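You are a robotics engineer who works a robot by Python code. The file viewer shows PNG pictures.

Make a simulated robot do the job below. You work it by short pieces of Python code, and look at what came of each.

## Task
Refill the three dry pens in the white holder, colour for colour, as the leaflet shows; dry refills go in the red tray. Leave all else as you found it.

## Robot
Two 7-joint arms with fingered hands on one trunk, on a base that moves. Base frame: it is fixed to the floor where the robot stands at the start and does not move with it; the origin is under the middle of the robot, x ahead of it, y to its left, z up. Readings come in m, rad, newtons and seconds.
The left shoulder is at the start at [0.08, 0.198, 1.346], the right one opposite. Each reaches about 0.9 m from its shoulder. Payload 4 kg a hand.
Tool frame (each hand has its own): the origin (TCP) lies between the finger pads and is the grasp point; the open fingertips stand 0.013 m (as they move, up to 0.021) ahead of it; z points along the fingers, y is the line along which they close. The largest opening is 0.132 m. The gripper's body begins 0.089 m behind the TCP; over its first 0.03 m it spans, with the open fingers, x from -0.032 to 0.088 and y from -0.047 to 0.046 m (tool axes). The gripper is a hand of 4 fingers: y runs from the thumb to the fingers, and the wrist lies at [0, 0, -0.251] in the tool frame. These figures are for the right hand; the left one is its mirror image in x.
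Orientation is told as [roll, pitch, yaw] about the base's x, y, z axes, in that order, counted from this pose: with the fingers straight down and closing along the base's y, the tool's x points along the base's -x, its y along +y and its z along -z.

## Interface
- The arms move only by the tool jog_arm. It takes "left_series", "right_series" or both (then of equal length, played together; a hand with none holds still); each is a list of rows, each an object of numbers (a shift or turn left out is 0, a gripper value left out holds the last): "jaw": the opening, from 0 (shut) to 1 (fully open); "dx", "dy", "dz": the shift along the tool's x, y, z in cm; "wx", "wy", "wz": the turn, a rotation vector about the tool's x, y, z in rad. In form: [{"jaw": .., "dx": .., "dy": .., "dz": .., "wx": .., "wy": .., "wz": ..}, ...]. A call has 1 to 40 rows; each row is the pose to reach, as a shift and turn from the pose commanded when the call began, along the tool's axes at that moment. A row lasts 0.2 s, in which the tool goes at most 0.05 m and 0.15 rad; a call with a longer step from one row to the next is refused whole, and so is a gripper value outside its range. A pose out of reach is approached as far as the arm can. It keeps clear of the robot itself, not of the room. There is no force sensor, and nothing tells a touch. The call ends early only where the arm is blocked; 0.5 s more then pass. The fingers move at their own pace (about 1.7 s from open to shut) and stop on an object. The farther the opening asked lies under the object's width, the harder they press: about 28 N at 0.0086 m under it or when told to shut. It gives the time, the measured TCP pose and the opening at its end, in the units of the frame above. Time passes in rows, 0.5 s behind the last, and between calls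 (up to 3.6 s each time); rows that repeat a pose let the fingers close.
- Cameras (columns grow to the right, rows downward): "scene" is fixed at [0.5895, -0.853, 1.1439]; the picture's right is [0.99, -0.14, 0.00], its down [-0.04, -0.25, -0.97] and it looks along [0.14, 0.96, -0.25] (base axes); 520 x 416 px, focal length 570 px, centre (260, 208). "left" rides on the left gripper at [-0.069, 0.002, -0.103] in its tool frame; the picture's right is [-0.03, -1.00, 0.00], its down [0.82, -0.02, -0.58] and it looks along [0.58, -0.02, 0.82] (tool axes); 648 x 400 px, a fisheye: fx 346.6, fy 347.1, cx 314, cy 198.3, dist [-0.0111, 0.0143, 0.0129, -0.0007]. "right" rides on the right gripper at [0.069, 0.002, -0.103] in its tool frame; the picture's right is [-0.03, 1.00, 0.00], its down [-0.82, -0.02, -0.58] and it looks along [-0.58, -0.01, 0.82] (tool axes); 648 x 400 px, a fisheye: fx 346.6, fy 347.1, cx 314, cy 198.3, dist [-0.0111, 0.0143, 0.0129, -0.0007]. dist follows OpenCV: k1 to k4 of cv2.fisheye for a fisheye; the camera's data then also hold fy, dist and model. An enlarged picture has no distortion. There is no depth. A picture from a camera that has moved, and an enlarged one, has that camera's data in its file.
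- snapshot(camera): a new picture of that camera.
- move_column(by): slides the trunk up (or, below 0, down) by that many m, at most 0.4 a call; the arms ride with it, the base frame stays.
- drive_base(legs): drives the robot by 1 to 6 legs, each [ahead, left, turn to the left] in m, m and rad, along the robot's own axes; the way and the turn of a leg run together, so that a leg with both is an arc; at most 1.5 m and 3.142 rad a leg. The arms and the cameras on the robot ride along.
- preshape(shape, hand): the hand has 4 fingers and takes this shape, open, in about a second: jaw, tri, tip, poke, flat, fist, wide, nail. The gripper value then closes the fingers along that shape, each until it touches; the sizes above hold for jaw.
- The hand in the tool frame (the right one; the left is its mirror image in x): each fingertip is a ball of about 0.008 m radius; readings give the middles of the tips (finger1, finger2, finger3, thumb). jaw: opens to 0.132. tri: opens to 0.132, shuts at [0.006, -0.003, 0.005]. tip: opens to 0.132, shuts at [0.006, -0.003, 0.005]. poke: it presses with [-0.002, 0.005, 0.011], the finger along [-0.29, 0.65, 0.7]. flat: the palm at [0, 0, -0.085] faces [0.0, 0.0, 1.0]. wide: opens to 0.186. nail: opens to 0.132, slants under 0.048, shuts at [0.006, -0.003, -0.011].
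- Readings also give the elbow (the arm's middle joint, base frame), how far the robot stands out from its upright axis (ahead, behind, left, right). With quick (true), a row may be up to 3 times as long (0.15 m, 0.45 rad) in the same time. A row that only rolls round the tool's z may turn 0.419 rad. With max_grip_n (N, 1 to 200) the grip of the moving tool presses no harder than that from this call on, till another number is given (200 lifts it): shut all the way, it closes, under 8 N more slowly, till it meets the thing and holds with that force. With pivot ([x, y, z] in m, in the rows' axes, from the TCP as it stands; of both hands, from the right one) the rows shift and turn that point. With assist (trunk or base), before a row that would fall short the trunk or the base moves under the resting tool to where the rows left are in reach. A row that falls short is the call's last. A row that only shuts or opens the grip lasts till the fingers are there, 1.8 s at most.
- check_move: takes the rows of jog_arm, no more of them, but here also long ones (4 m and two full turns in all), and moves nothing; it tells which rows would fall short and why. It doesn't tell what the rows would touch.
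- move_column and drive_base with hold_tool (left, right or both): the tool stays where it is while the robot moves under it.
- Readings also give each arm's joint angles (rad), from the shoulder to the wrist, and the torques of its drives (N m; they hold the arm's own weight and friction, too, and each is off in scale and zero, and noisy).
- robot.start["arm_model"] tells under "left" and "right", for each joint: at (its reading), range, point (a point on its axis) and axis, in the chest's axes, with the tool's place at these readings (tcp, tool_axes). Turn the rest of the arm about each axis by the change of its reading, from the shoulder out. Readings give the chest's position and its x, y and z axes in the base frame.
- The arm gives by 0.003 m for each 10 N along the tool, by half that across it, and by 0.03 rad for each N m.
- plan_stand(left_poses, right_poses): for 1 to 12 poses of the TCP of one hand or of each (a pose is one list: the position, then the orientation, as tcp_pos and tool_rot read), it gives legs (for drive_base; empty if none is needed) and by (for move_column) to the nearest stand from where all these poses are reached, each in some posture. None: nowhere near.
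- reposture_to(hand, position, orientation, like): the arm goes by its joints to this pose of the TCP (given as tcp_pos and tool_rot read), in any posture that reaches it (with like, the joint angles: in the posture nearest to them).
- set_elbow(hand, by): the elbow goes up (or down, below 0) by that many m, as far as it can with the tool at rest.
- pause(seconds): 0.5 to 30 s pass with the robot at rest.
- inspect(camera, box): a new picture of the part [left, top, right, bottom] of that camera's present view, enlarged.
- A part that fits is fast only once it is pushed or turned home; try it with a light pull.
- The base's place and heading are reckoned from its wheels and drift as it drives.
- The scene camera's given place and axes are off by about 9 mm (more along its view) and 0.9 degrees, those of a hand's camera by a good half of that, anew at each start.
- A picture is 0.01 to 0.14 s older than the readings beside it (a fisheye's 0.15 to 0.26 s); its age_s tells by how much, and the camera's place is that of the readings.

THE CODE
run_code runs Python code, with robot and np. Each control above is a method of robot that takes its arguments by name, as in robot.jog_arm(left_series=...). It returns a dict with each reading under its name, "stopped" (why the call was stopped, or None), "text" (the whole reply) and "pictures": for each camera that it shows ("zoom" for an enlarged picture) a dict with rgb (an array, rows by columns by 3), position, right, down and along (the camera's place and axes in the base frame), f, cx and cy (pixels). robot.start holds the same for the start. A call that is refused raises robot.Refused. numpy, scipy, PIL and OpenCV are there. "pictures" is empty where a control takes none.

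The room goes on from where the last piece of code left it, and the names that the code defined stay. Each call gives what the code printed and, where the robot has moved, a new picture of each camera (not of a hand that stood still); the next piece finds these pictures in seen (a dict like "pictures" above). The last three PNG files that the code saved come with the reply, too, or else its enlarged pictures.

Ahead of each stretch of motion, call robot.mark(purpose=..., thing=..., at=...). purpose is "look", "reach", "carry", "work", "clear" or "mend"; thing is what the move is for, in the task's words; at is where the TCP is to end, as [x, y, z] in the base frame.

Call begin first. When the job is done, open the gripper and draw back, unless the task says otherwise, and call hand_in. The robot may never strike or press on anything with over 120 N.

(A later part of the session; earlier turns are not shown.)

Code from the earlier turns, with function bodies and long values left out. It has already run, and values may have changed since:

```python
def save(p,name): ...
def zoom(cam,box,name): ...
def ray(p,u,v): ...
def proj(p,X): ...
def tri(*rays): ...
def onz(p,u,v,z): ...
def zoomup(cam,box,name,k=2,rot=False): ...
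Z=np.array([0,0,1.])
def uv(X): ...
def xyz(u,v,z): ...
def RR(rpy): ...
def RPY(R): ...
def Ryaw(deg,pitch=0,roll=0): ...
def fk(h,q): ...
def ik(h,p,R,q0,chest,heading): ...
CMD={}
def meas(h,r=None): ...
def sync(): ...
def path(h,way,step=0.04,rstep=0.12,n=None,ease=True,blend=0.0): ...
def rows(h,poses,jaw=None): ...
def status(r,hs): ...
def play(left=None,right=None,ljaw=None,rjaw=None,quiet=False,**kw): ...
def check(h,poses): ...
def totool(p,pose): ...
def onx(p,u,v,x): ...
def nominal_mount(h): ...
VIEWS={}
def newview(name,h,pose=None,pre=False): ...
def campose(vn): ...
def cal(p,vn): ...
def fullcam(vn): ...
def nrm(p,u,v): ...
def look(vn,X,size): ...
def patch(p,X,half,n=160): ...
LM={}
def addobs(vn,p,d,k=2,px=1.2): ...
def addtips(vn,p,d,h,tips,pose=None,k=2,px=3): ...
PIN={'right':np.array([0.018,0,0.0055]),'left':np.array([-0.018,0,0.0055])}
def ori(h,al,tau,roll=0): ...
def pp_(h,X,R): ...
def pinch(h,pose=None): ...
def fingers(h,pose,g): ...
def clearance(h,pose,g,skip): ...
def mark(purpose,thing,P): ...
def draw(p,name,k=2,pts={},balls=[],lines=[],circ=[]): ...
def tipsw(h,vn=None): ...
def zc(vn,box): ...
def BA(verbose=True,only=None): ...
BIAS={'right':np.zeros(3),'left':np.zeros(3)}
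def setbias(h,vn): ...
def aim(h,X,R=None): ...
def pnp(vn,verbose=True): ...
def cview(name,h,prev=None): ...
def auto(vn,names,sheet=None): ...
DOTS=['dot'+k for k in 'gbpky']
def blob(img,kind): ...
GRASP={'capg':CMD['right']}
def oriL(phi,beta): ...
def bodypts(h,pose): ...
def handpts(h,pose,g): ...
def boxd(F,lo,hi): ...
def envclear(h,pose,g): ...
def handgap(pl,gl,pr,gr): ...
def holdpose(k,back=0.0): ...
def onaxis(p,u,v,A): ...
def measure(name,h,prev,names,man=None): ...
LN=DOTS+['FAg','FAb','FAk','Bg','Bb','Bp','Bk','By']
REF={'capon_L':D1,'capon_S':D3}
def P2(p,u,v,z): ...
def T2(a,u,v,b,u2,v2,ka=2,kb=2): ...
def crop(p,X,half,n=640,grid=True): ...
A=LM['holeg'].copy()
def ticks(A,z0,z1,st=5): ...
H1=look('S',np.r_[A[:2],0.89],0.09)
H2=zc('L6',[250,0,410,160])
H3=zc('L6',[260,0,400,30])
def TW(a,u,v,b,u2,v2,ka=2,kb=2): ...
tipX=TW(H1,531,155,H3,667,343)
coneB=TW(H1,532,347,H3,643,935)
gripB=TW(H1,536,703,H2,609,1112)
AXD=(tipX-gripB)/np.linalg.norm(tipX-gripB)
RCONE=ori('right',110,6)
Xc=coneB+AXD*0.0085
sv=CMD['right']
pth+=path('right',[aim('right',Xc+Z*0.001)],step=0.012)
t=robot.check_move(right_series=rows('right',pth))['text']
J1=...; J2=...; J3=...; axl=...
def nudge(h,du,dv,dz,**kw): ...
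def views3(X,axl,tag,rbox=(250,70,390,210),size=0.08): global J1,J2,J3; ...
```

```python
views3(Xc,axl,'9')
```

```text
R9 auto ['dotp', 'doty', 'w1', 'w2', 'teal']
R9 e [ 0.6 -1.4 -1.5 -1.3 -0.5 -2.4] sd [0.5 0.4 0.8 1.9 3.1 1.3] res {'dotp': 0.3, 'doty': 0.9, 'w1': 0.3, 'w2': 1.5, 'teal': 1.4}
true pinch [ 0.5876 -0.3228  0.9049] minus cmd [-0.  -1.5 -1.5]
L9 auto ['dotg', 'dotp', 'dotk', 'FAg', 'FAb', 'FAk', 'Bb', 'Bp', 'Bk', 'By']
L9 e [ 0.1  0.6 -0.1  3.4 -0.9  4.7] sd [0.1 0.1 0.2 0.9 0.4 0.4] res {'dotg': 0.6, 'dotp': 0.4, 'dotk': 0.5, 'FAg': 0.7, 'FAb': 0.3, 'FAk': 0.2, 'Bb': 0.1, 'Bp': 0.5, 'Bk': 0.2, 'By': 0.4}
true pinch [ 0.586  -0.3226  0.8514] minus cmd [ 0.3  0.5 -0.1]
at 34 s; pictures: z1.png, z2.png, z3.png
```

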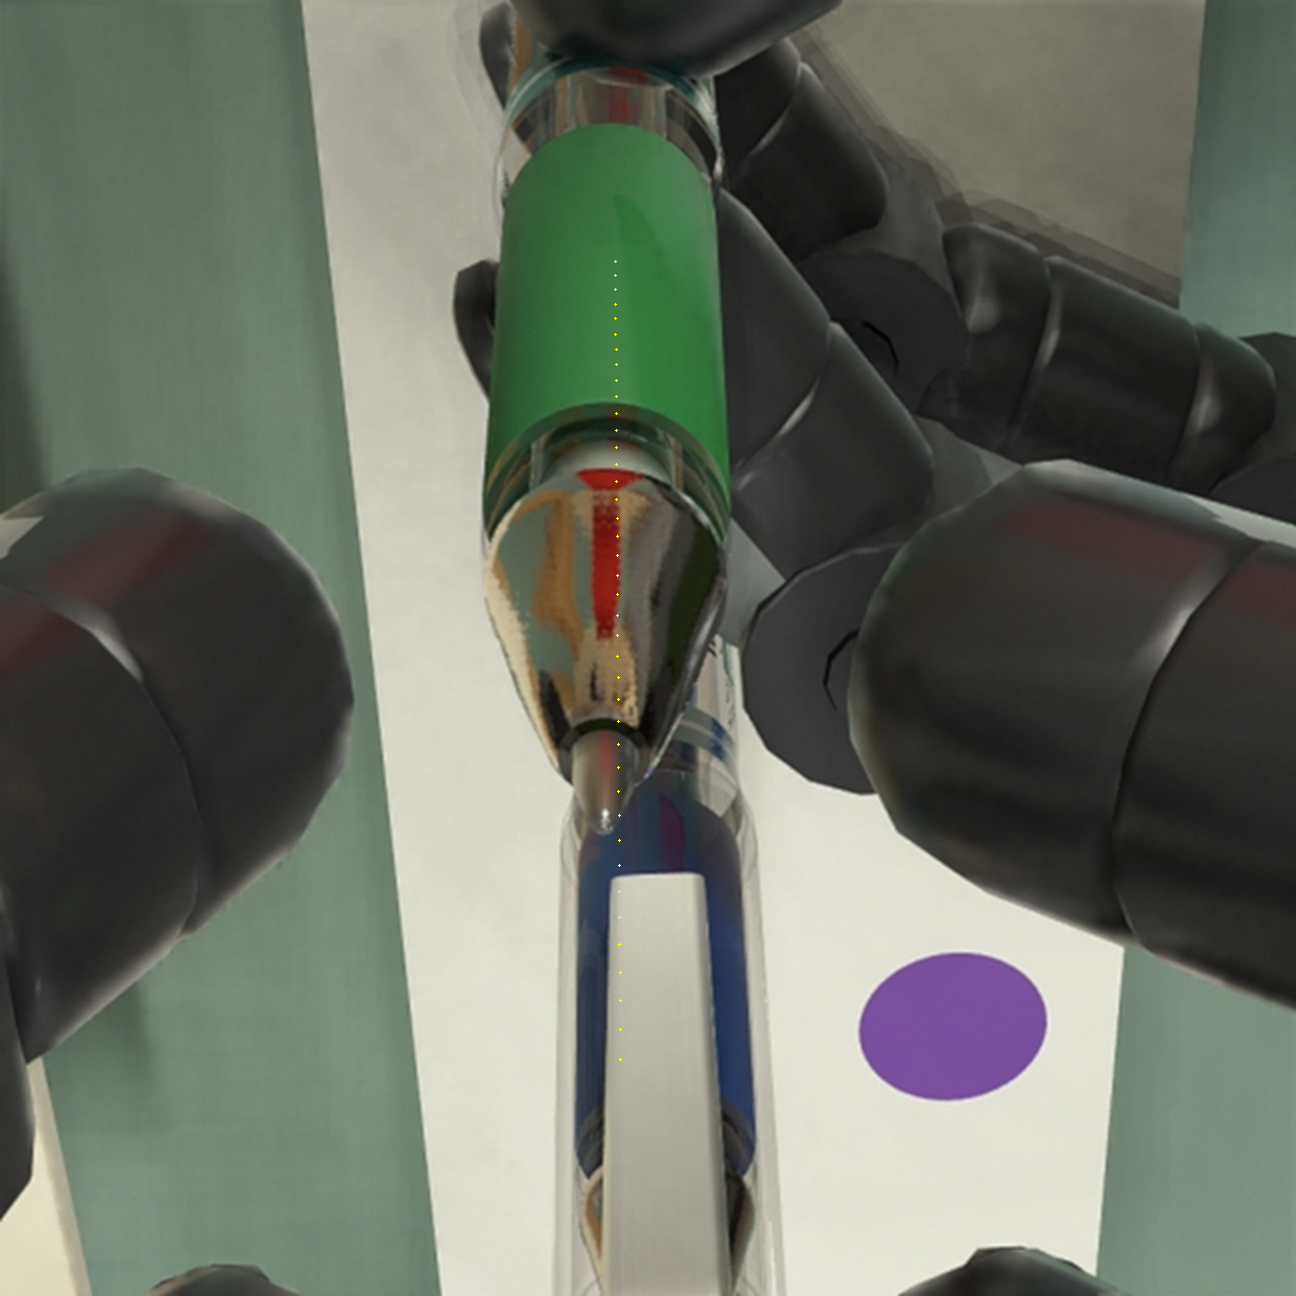

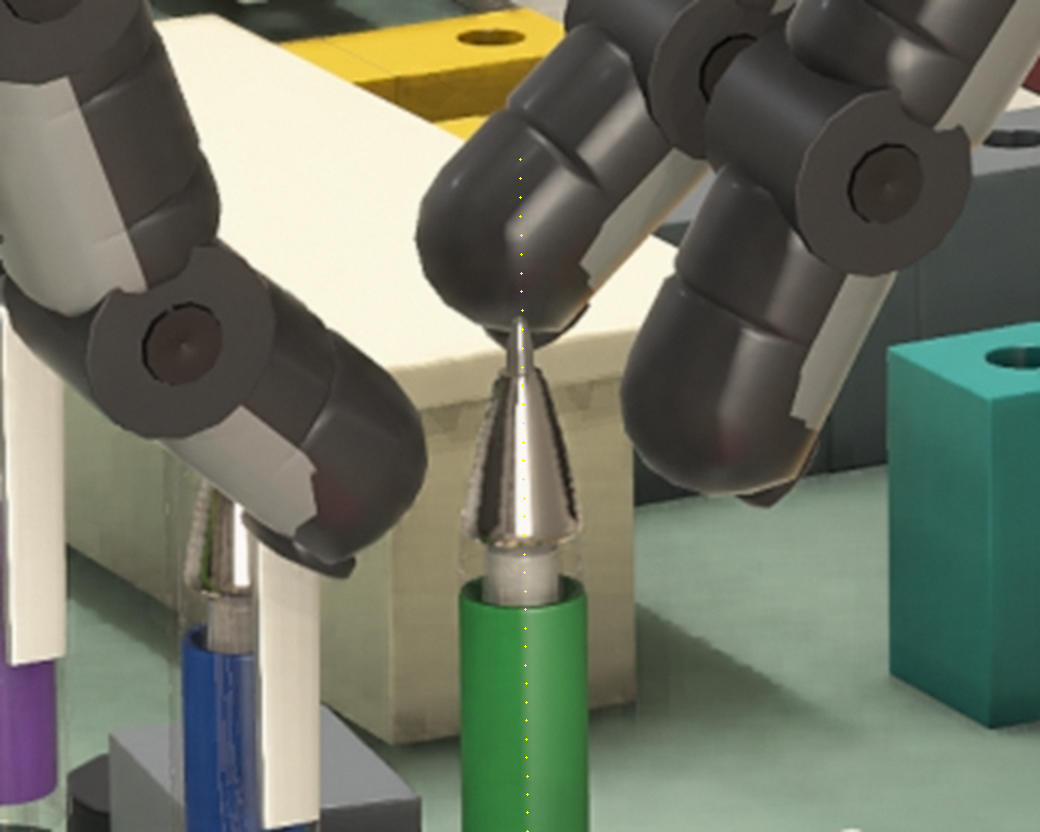

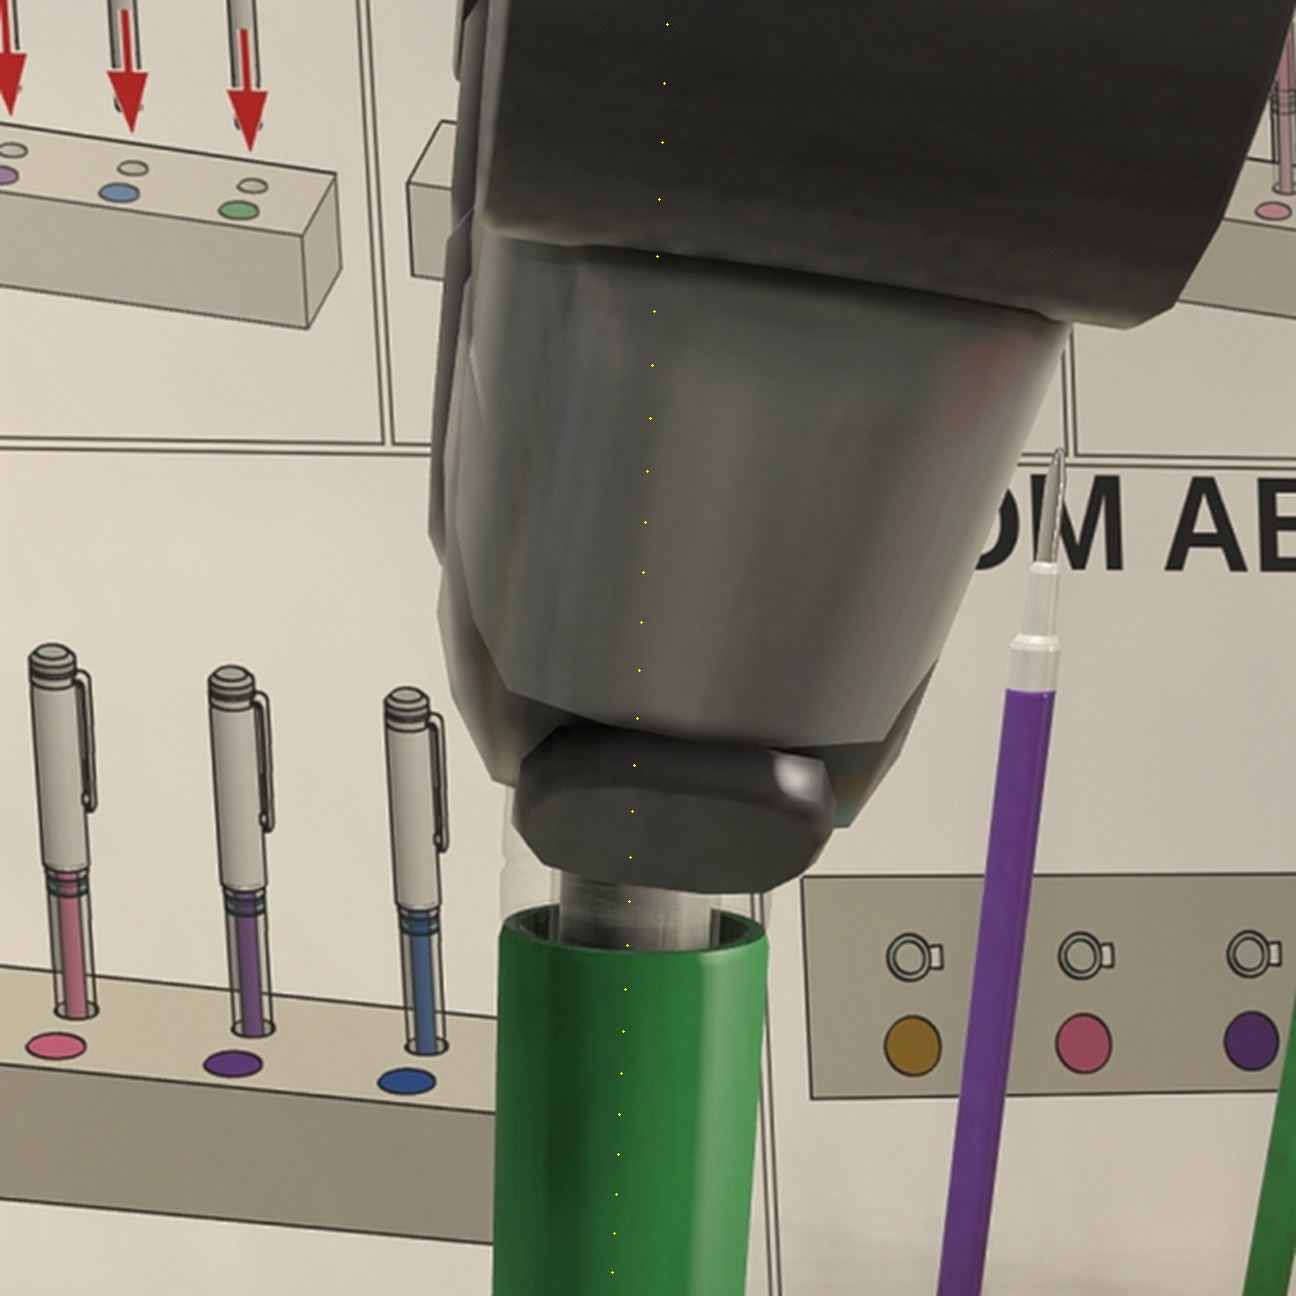

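```python
P=(CMD['right'][0]+xyz(0,0.0006,0),CMD['right'][1])
r=play(right=[P,P,P],rjaw=[0.14,0,0],max_grip_n=5)
views3(Xc,axl,'10')
```

```text
right t 35.4 uvz [ 0.5859 -0.3037  0.9129] err mm(uvz) [-2.2 -1.1 -0.4] rot err [-0.002 -0.005 -0.006] gap 0.0019
  tips [[0.0178, 0.0091, 0.0056], [-0.0179, 0.0044, 0.0045], [-0.0186, -0.0077, 0.0046], [0.0192, -0.0087, 0.005]] 
  q [-0.215, -0.681, 1.237, 1.358, 2.325, 2.41, -0.661] chest [0.2578, -0.101, 1.3483]
R10 auto ['w1', 'teal']
R10 e [ 0.  -1.3 -0.7 -2.7 -1.2 -1.3] sd [0.8 0.8 0.9 2.3 4.  2.2] res {'w1': 0.8, 'teal': 0.6}
true pinch [ 0.5872 -0.3219  0.9057] minus cmd [-0.5 -1.2 -0.7]
L10 auto ['dotg', 'dotp', 'dotk', 'FAg', 'FAb', 'FAk', 'Bb', 'Bp', 'Bk', 'By']
L10 e [-0.   0.5 -0.   3.6 -1.4  4.7] sd [0.1 0.1 0.2 0.9 0.4 0.4] res {'dotg': 0.6, 'dotp': 0.3, 'dotk': 0.6, 'FAg': 0.7, 'FAb': 0.3, 'FAk': 0.2, 'Bb': 0.1, 'Bp': 0.4, 'Bk': 0.3, 'By': 0.4}
true pinch [ 0.5858 -0.3227  0.8514] minus cmd [ 0.1  0.5 -0. ]
at 35 s; pictures: scene, right, z1.png, z2.png, z3.png
```

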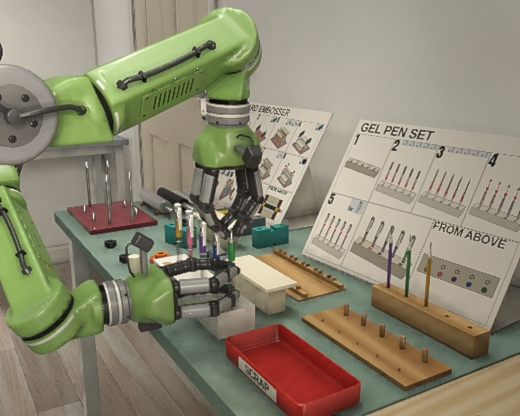

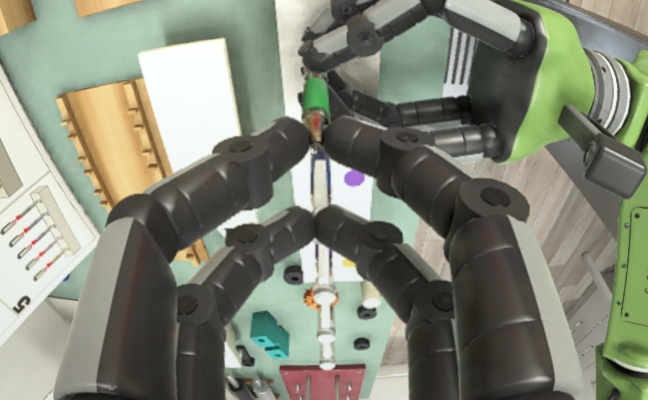

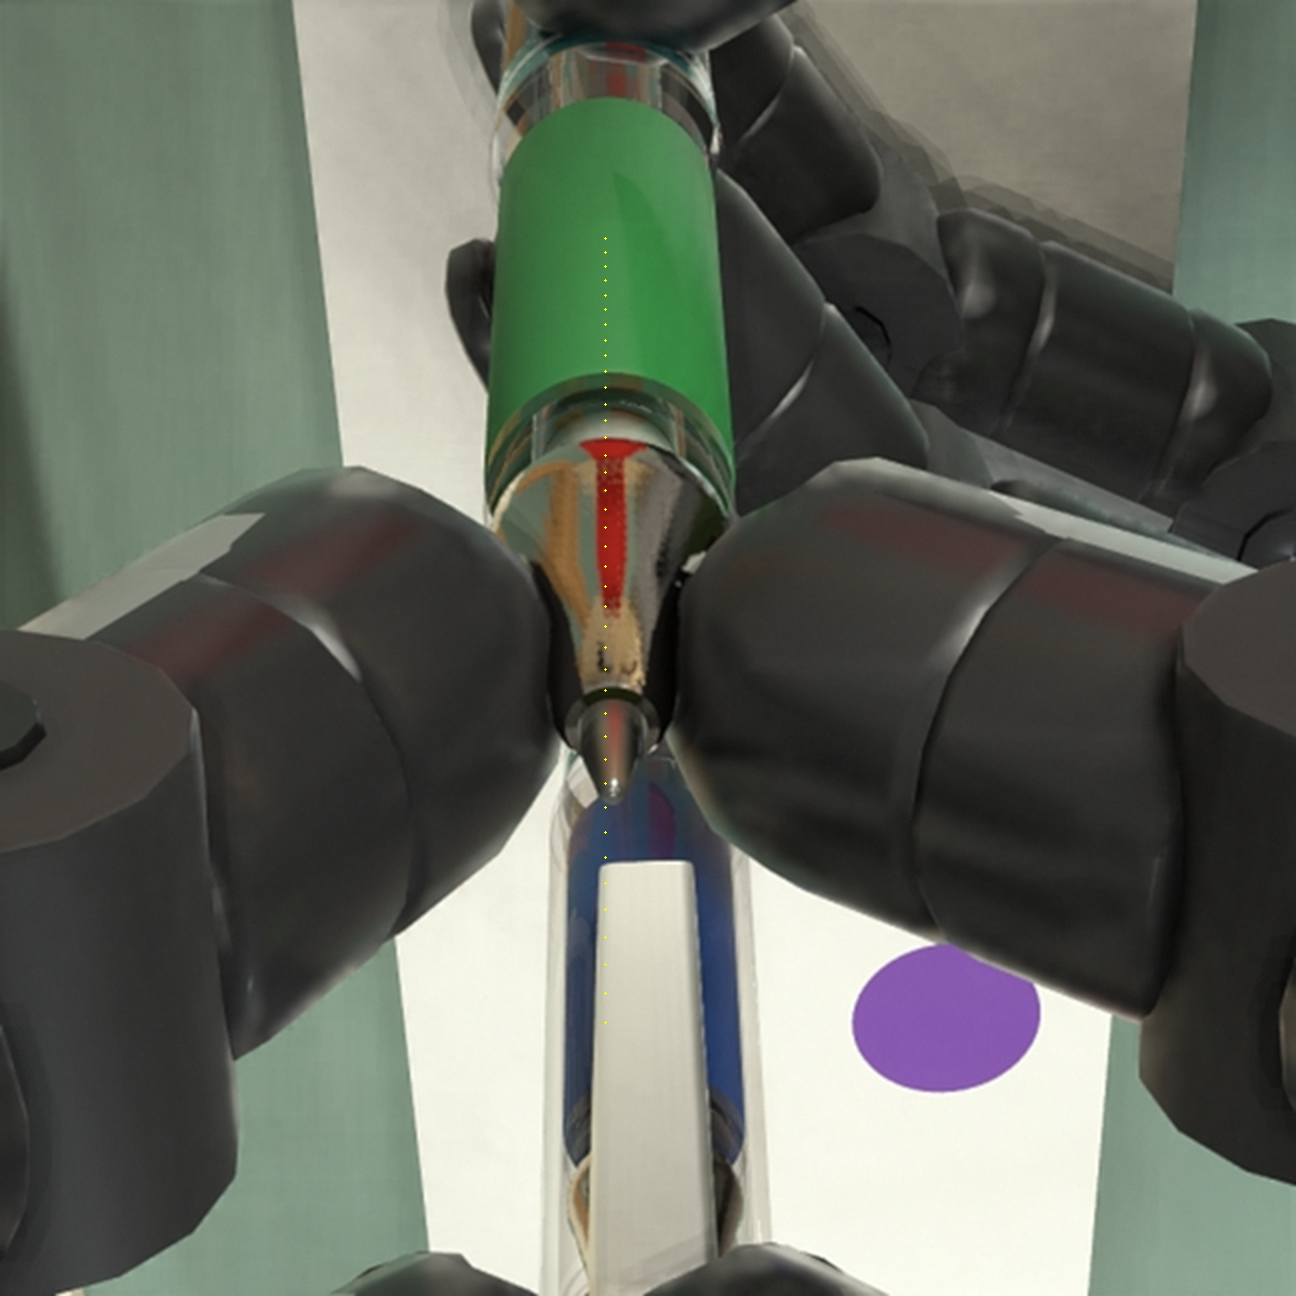

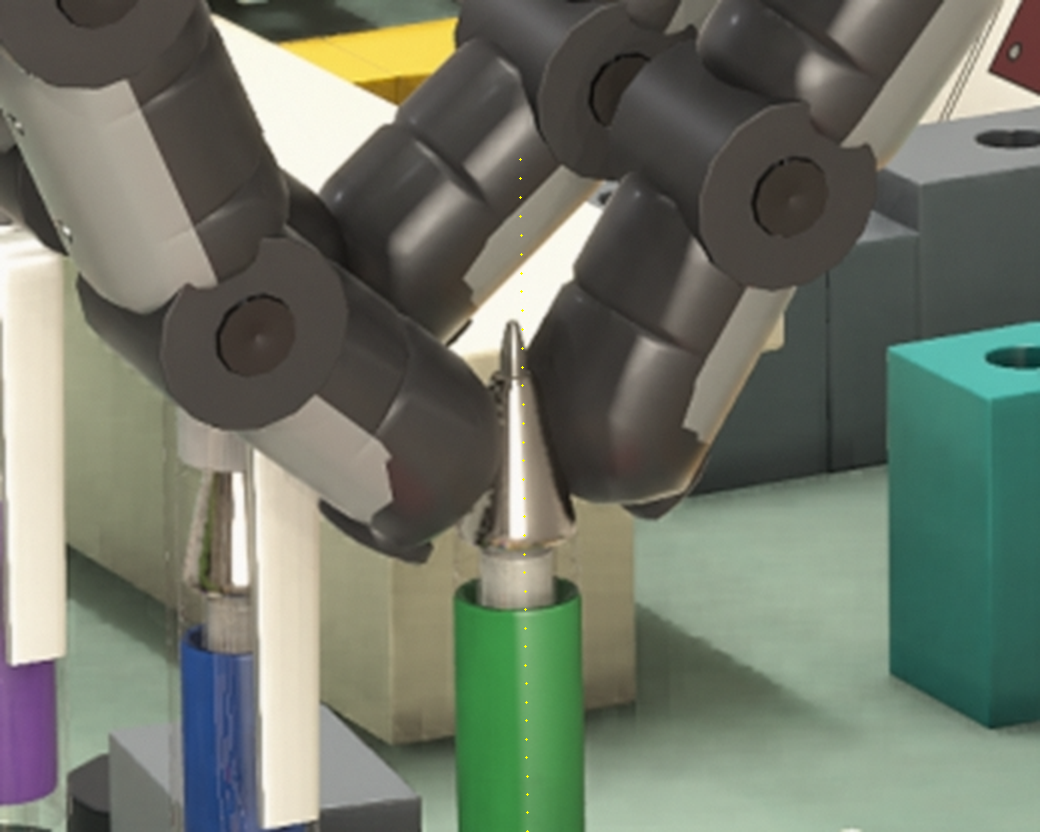

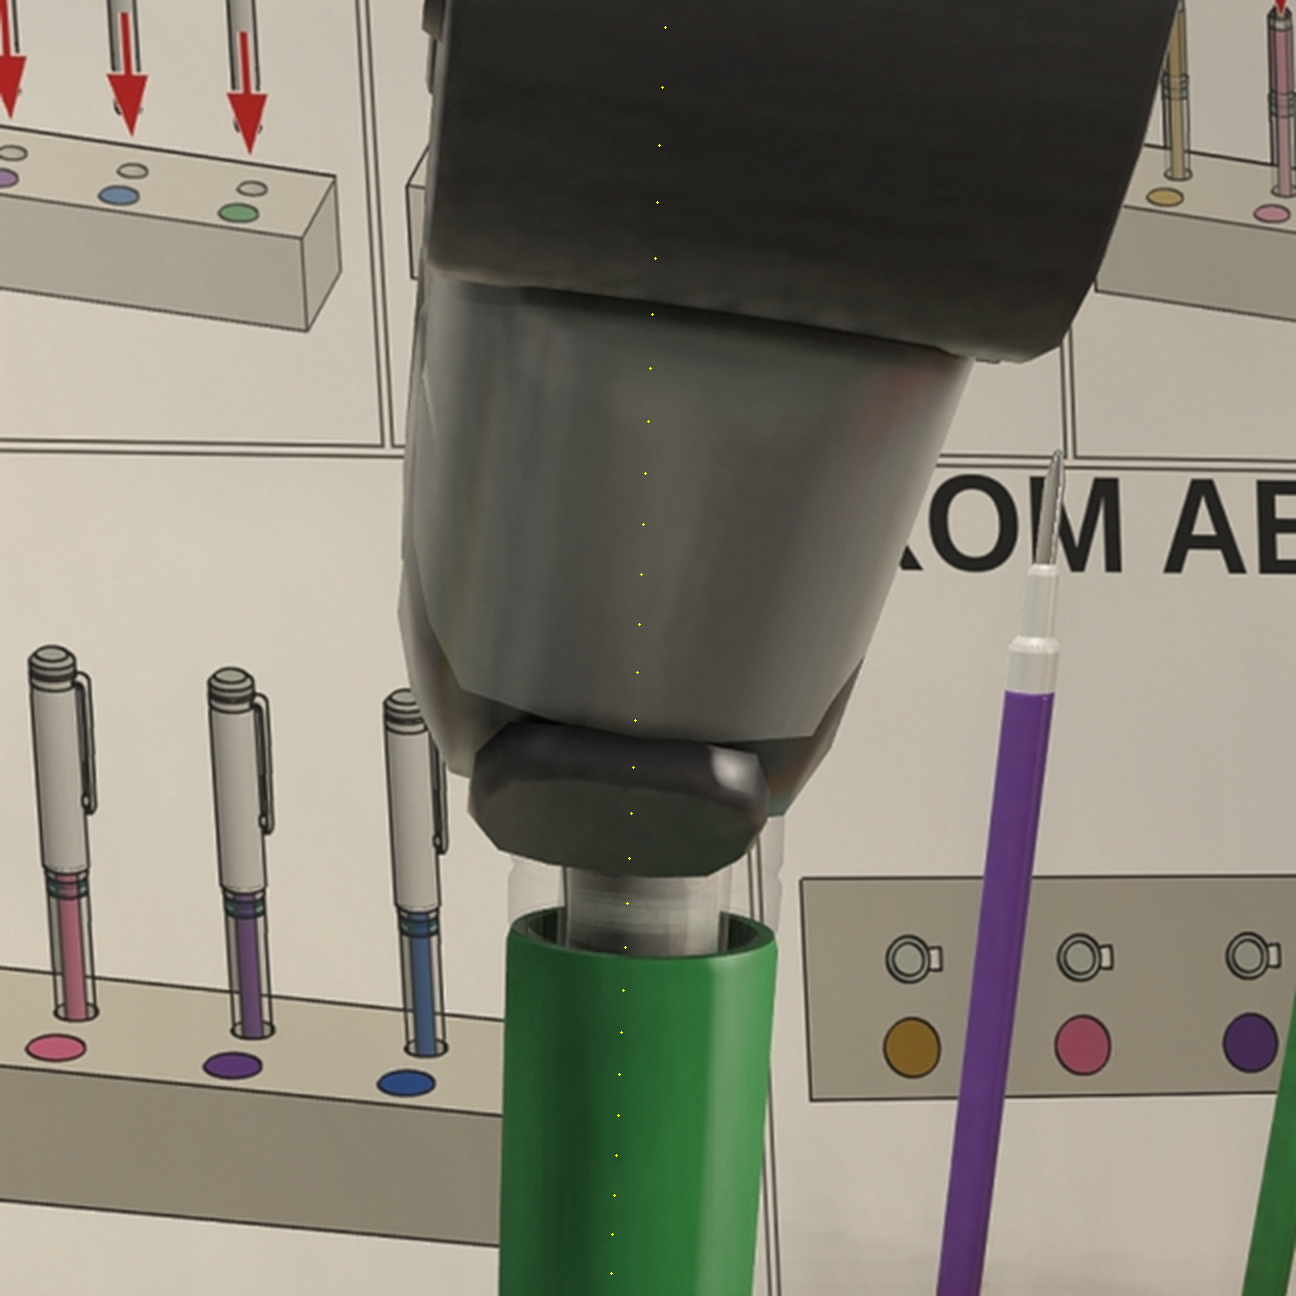

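```python
GRASP['coneg']=CMD['right'];REF['cone_R']=J1;REF['cone_S']=J2;REF['cone_L']=J3
P0,R0_=CMD['right']
mark('work','cone of the green pen',P0+Z*0.007)
r=play(right=[(P0+Z*d,R0_) for d in(0.002,0.0045,0.007,0.007)])
views3(Xc,axl,'11')
```

```text
right t 36.7 uvz [ 0.5862 -0.3041  0.9174] err mm(uvz) [-1.9 -1.4 -2.9] rot err [-0.002 -0.005 -0.006] gap 0.0
  tips [[0.0167, 0.0077, 0.0044], [-0.0179, 0.0044, 0.0045], [-0.0186, -0.0077, 0.0046], [0.0195, -0.007, 0.0052]] 
  q [-0.215, -0.686, 1.258, 1.354, 2.311, 2.431, -0.674] chest [0.2577, -0.1011, 1.3483]
R11 auto ['w1', 'teal']
R11 e [ 0.2 -1.3 -0.8 -3.5 -1.9 -1.3] sd [0.8 0.8 0.9 2.3 3.9 2.2] res {'w1': 0.8, 'teal': 0.5}
true pinch [ 0.5873 -0.3219  0.9127] minus cmd [-0.3 -1.3 -0.7]
L11 auto ['dotg', 'dotp', 'dotk', 'FAg', 'FAb', 'FAk', 'Bb', 'Bp', 'Bk', 'By']
L11 e [ 0.1  0.2  0.1  6.1 -0.6  4.1] sd [0.1 0.1 0.2 0.9 0.4 0.4] res {'dotg': 0.5, 'dotp': 0.5, 'dotk': 0.5, 'FAg': 0.7, 'FAb': 0.3, 'FAk': 0.1, 'Bb': 0.1, 'Bp': 0.4, 'Bk': 0.3, 'By': 0.4}
true pinch [ 0.5859 -0.3231  0.8516] minus cmd [0.1 0.1 0.1]
at 37 s; pictures: scene, right, left, z1.png, z2.png, z3.png
```

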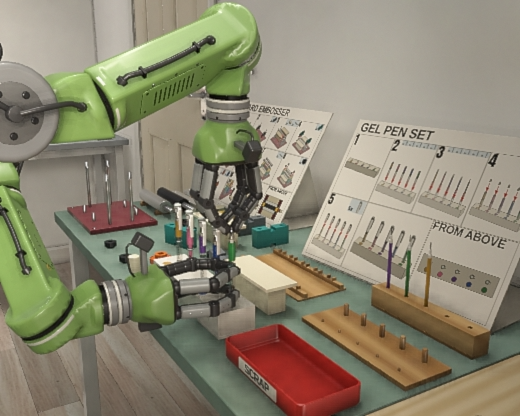

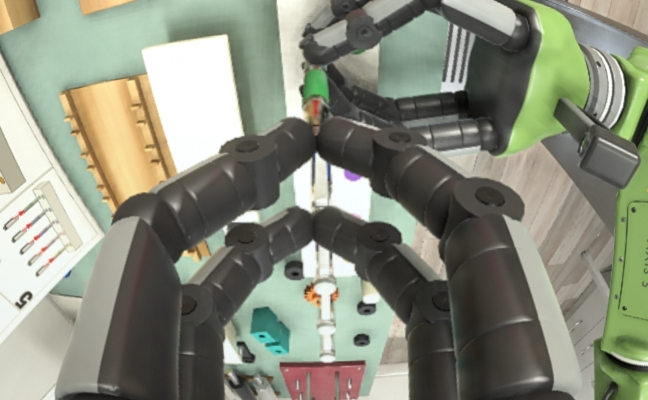

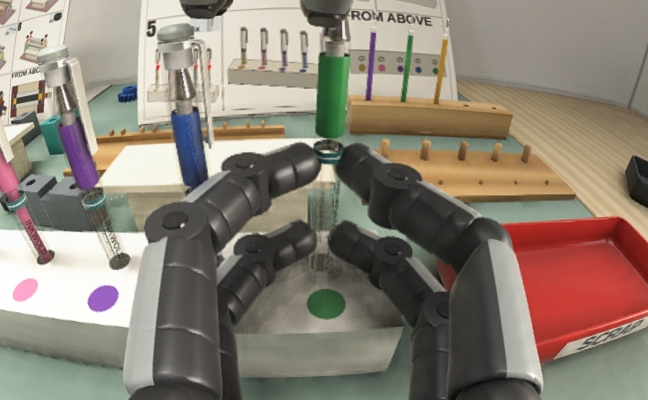

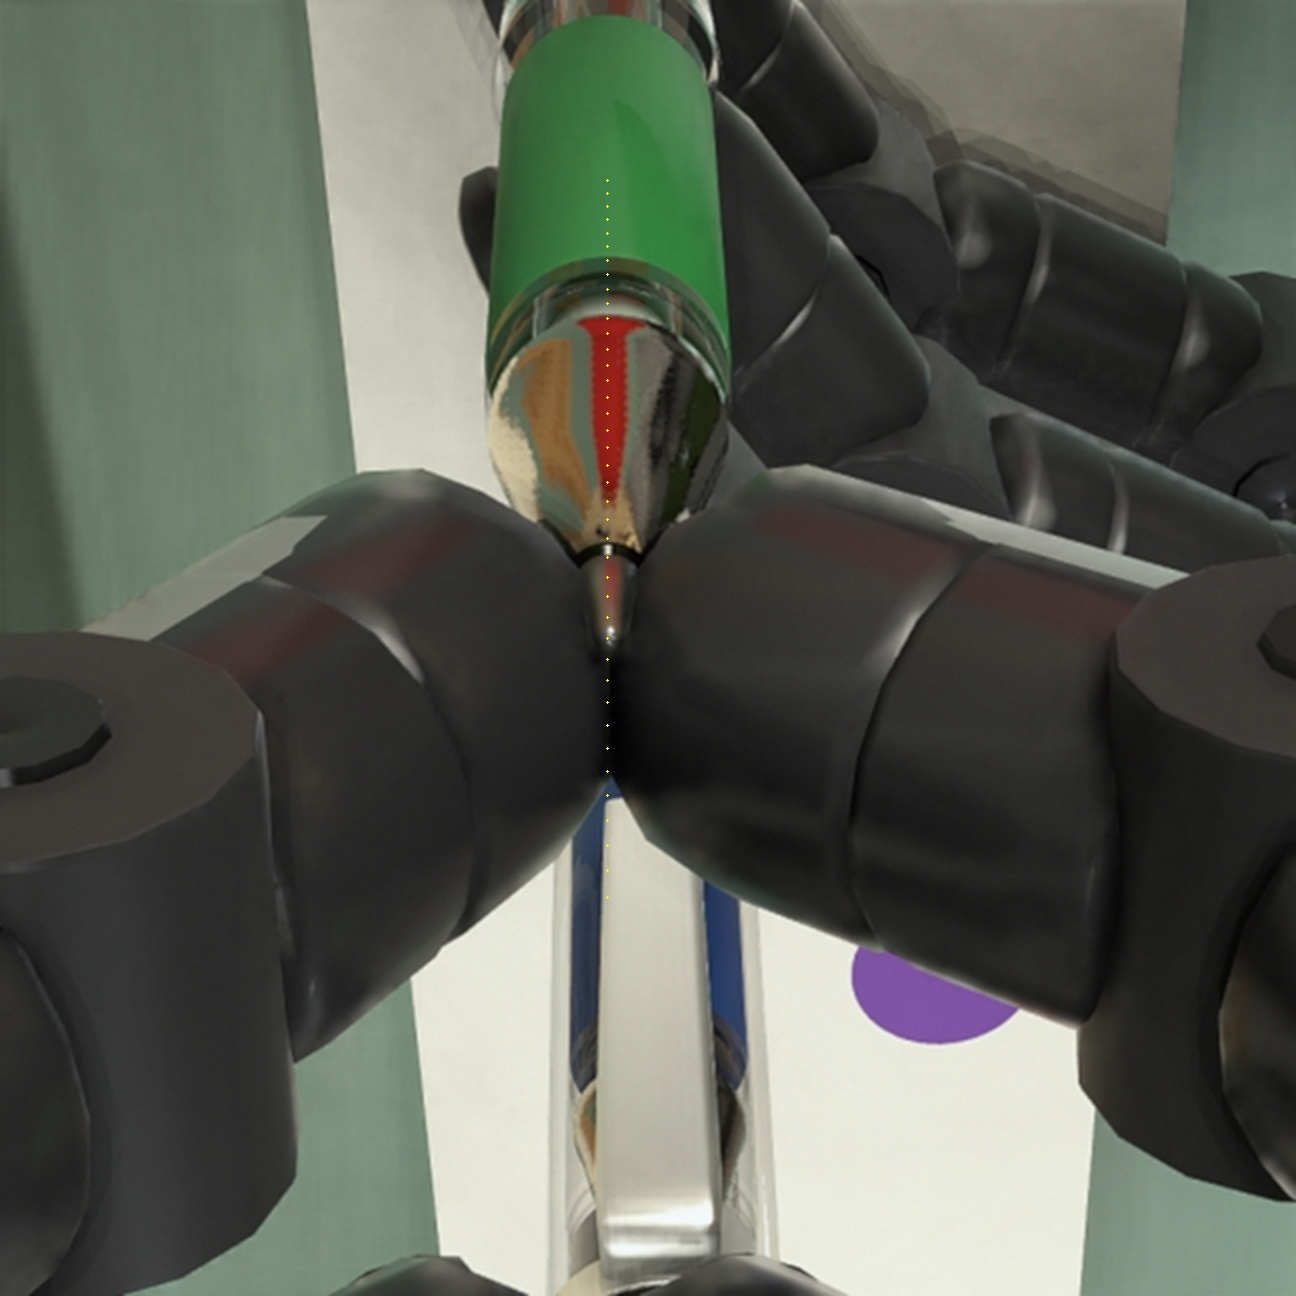

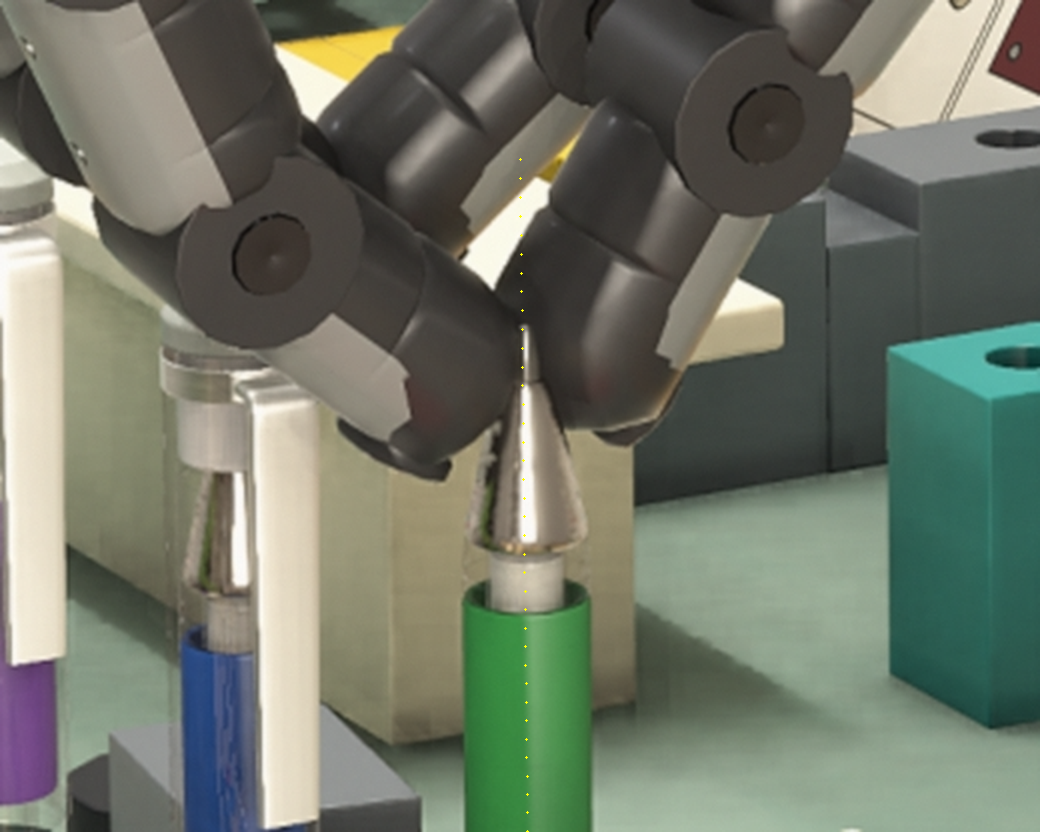

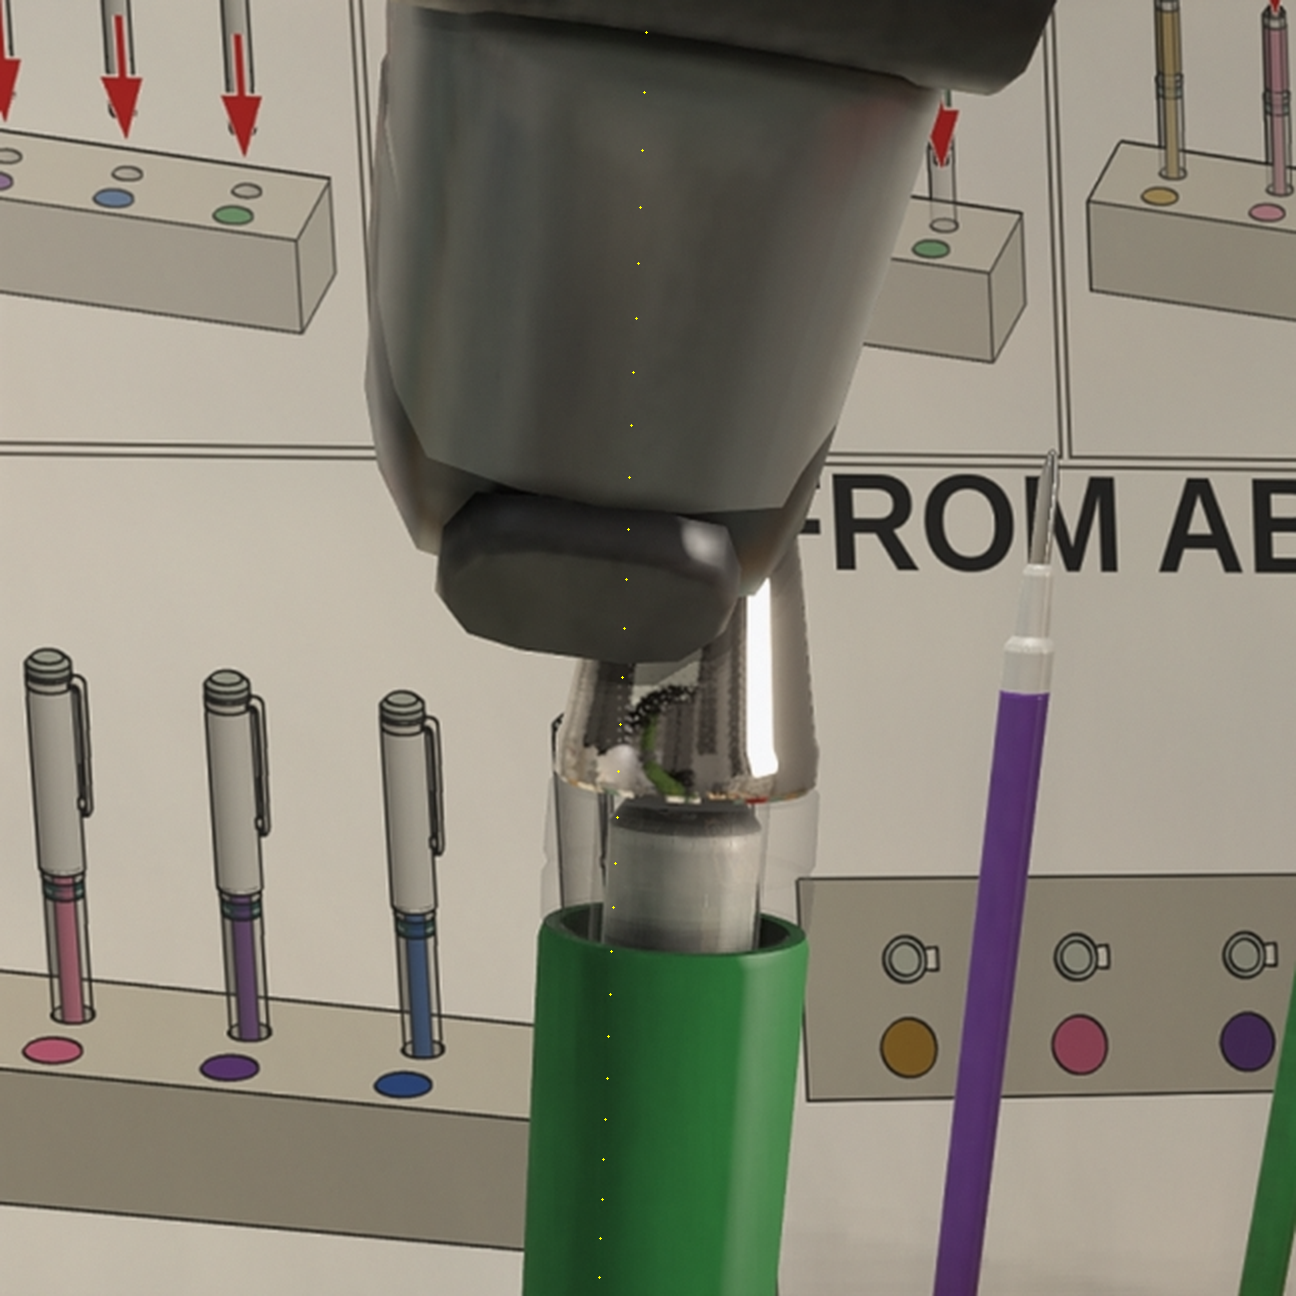

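```python
a=zoomup('left',[370,0,500,12],'z1.png')
b=zoomup('left',[0,0,130,40],'z2.png')
c=zoomup('scene',[225,120,335,215],'z3.png')
```

```text
at 37 s; pictures: z1.png, z2.png, z3.png
```

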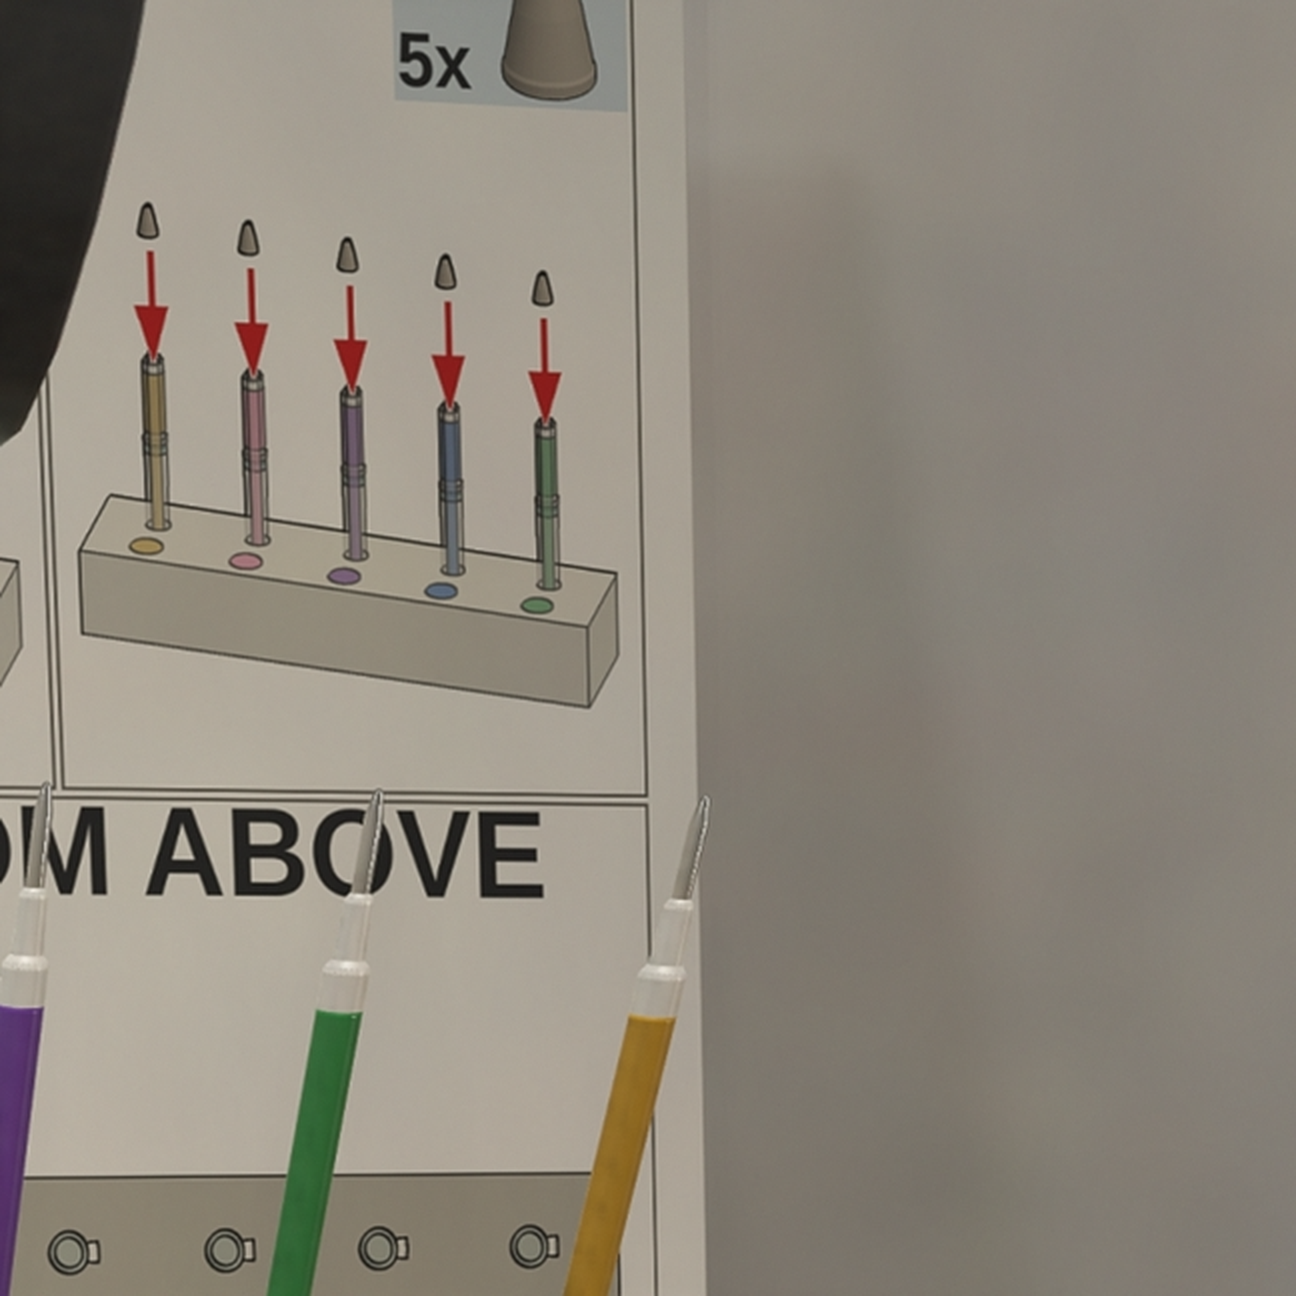

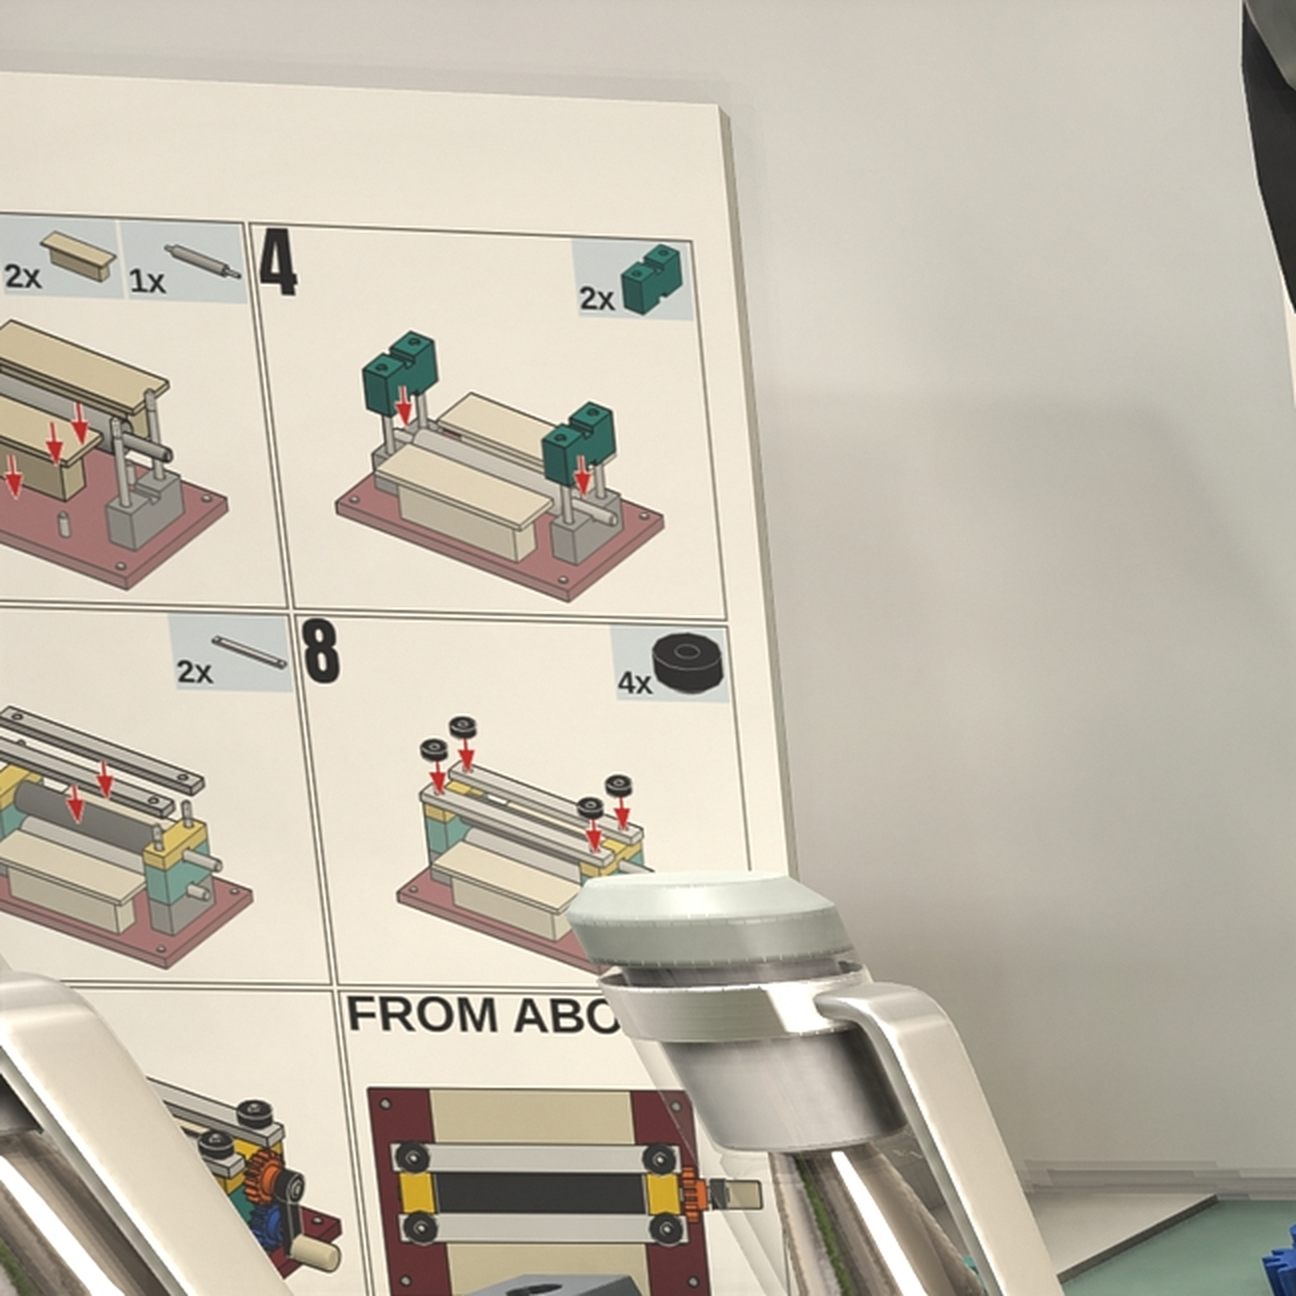

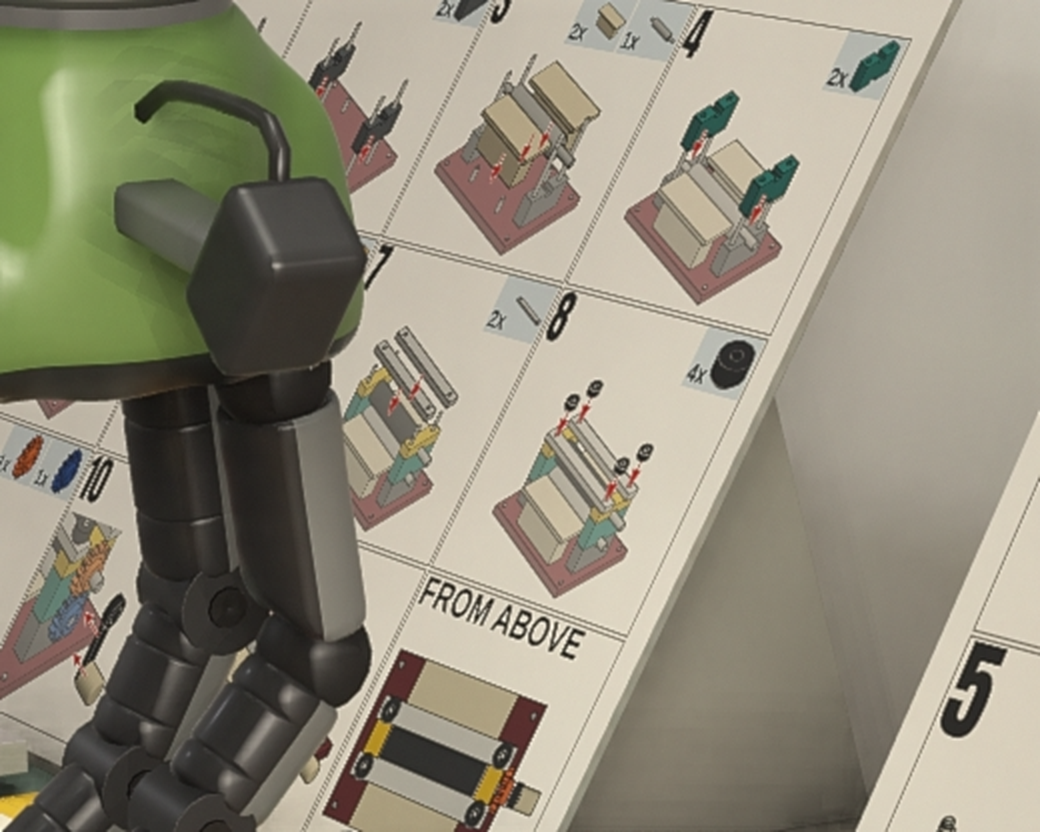

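```python
a=zoomup('left',[200,0,300,8],'z1.png')
b=zoomup('scene',[385,160,425,192],'z2.png')
c=zoomup('left',[300,5,366,71],'z3.png')
```

```text
at 37 s; pictures: z1.png, z2.png, z3.png
```

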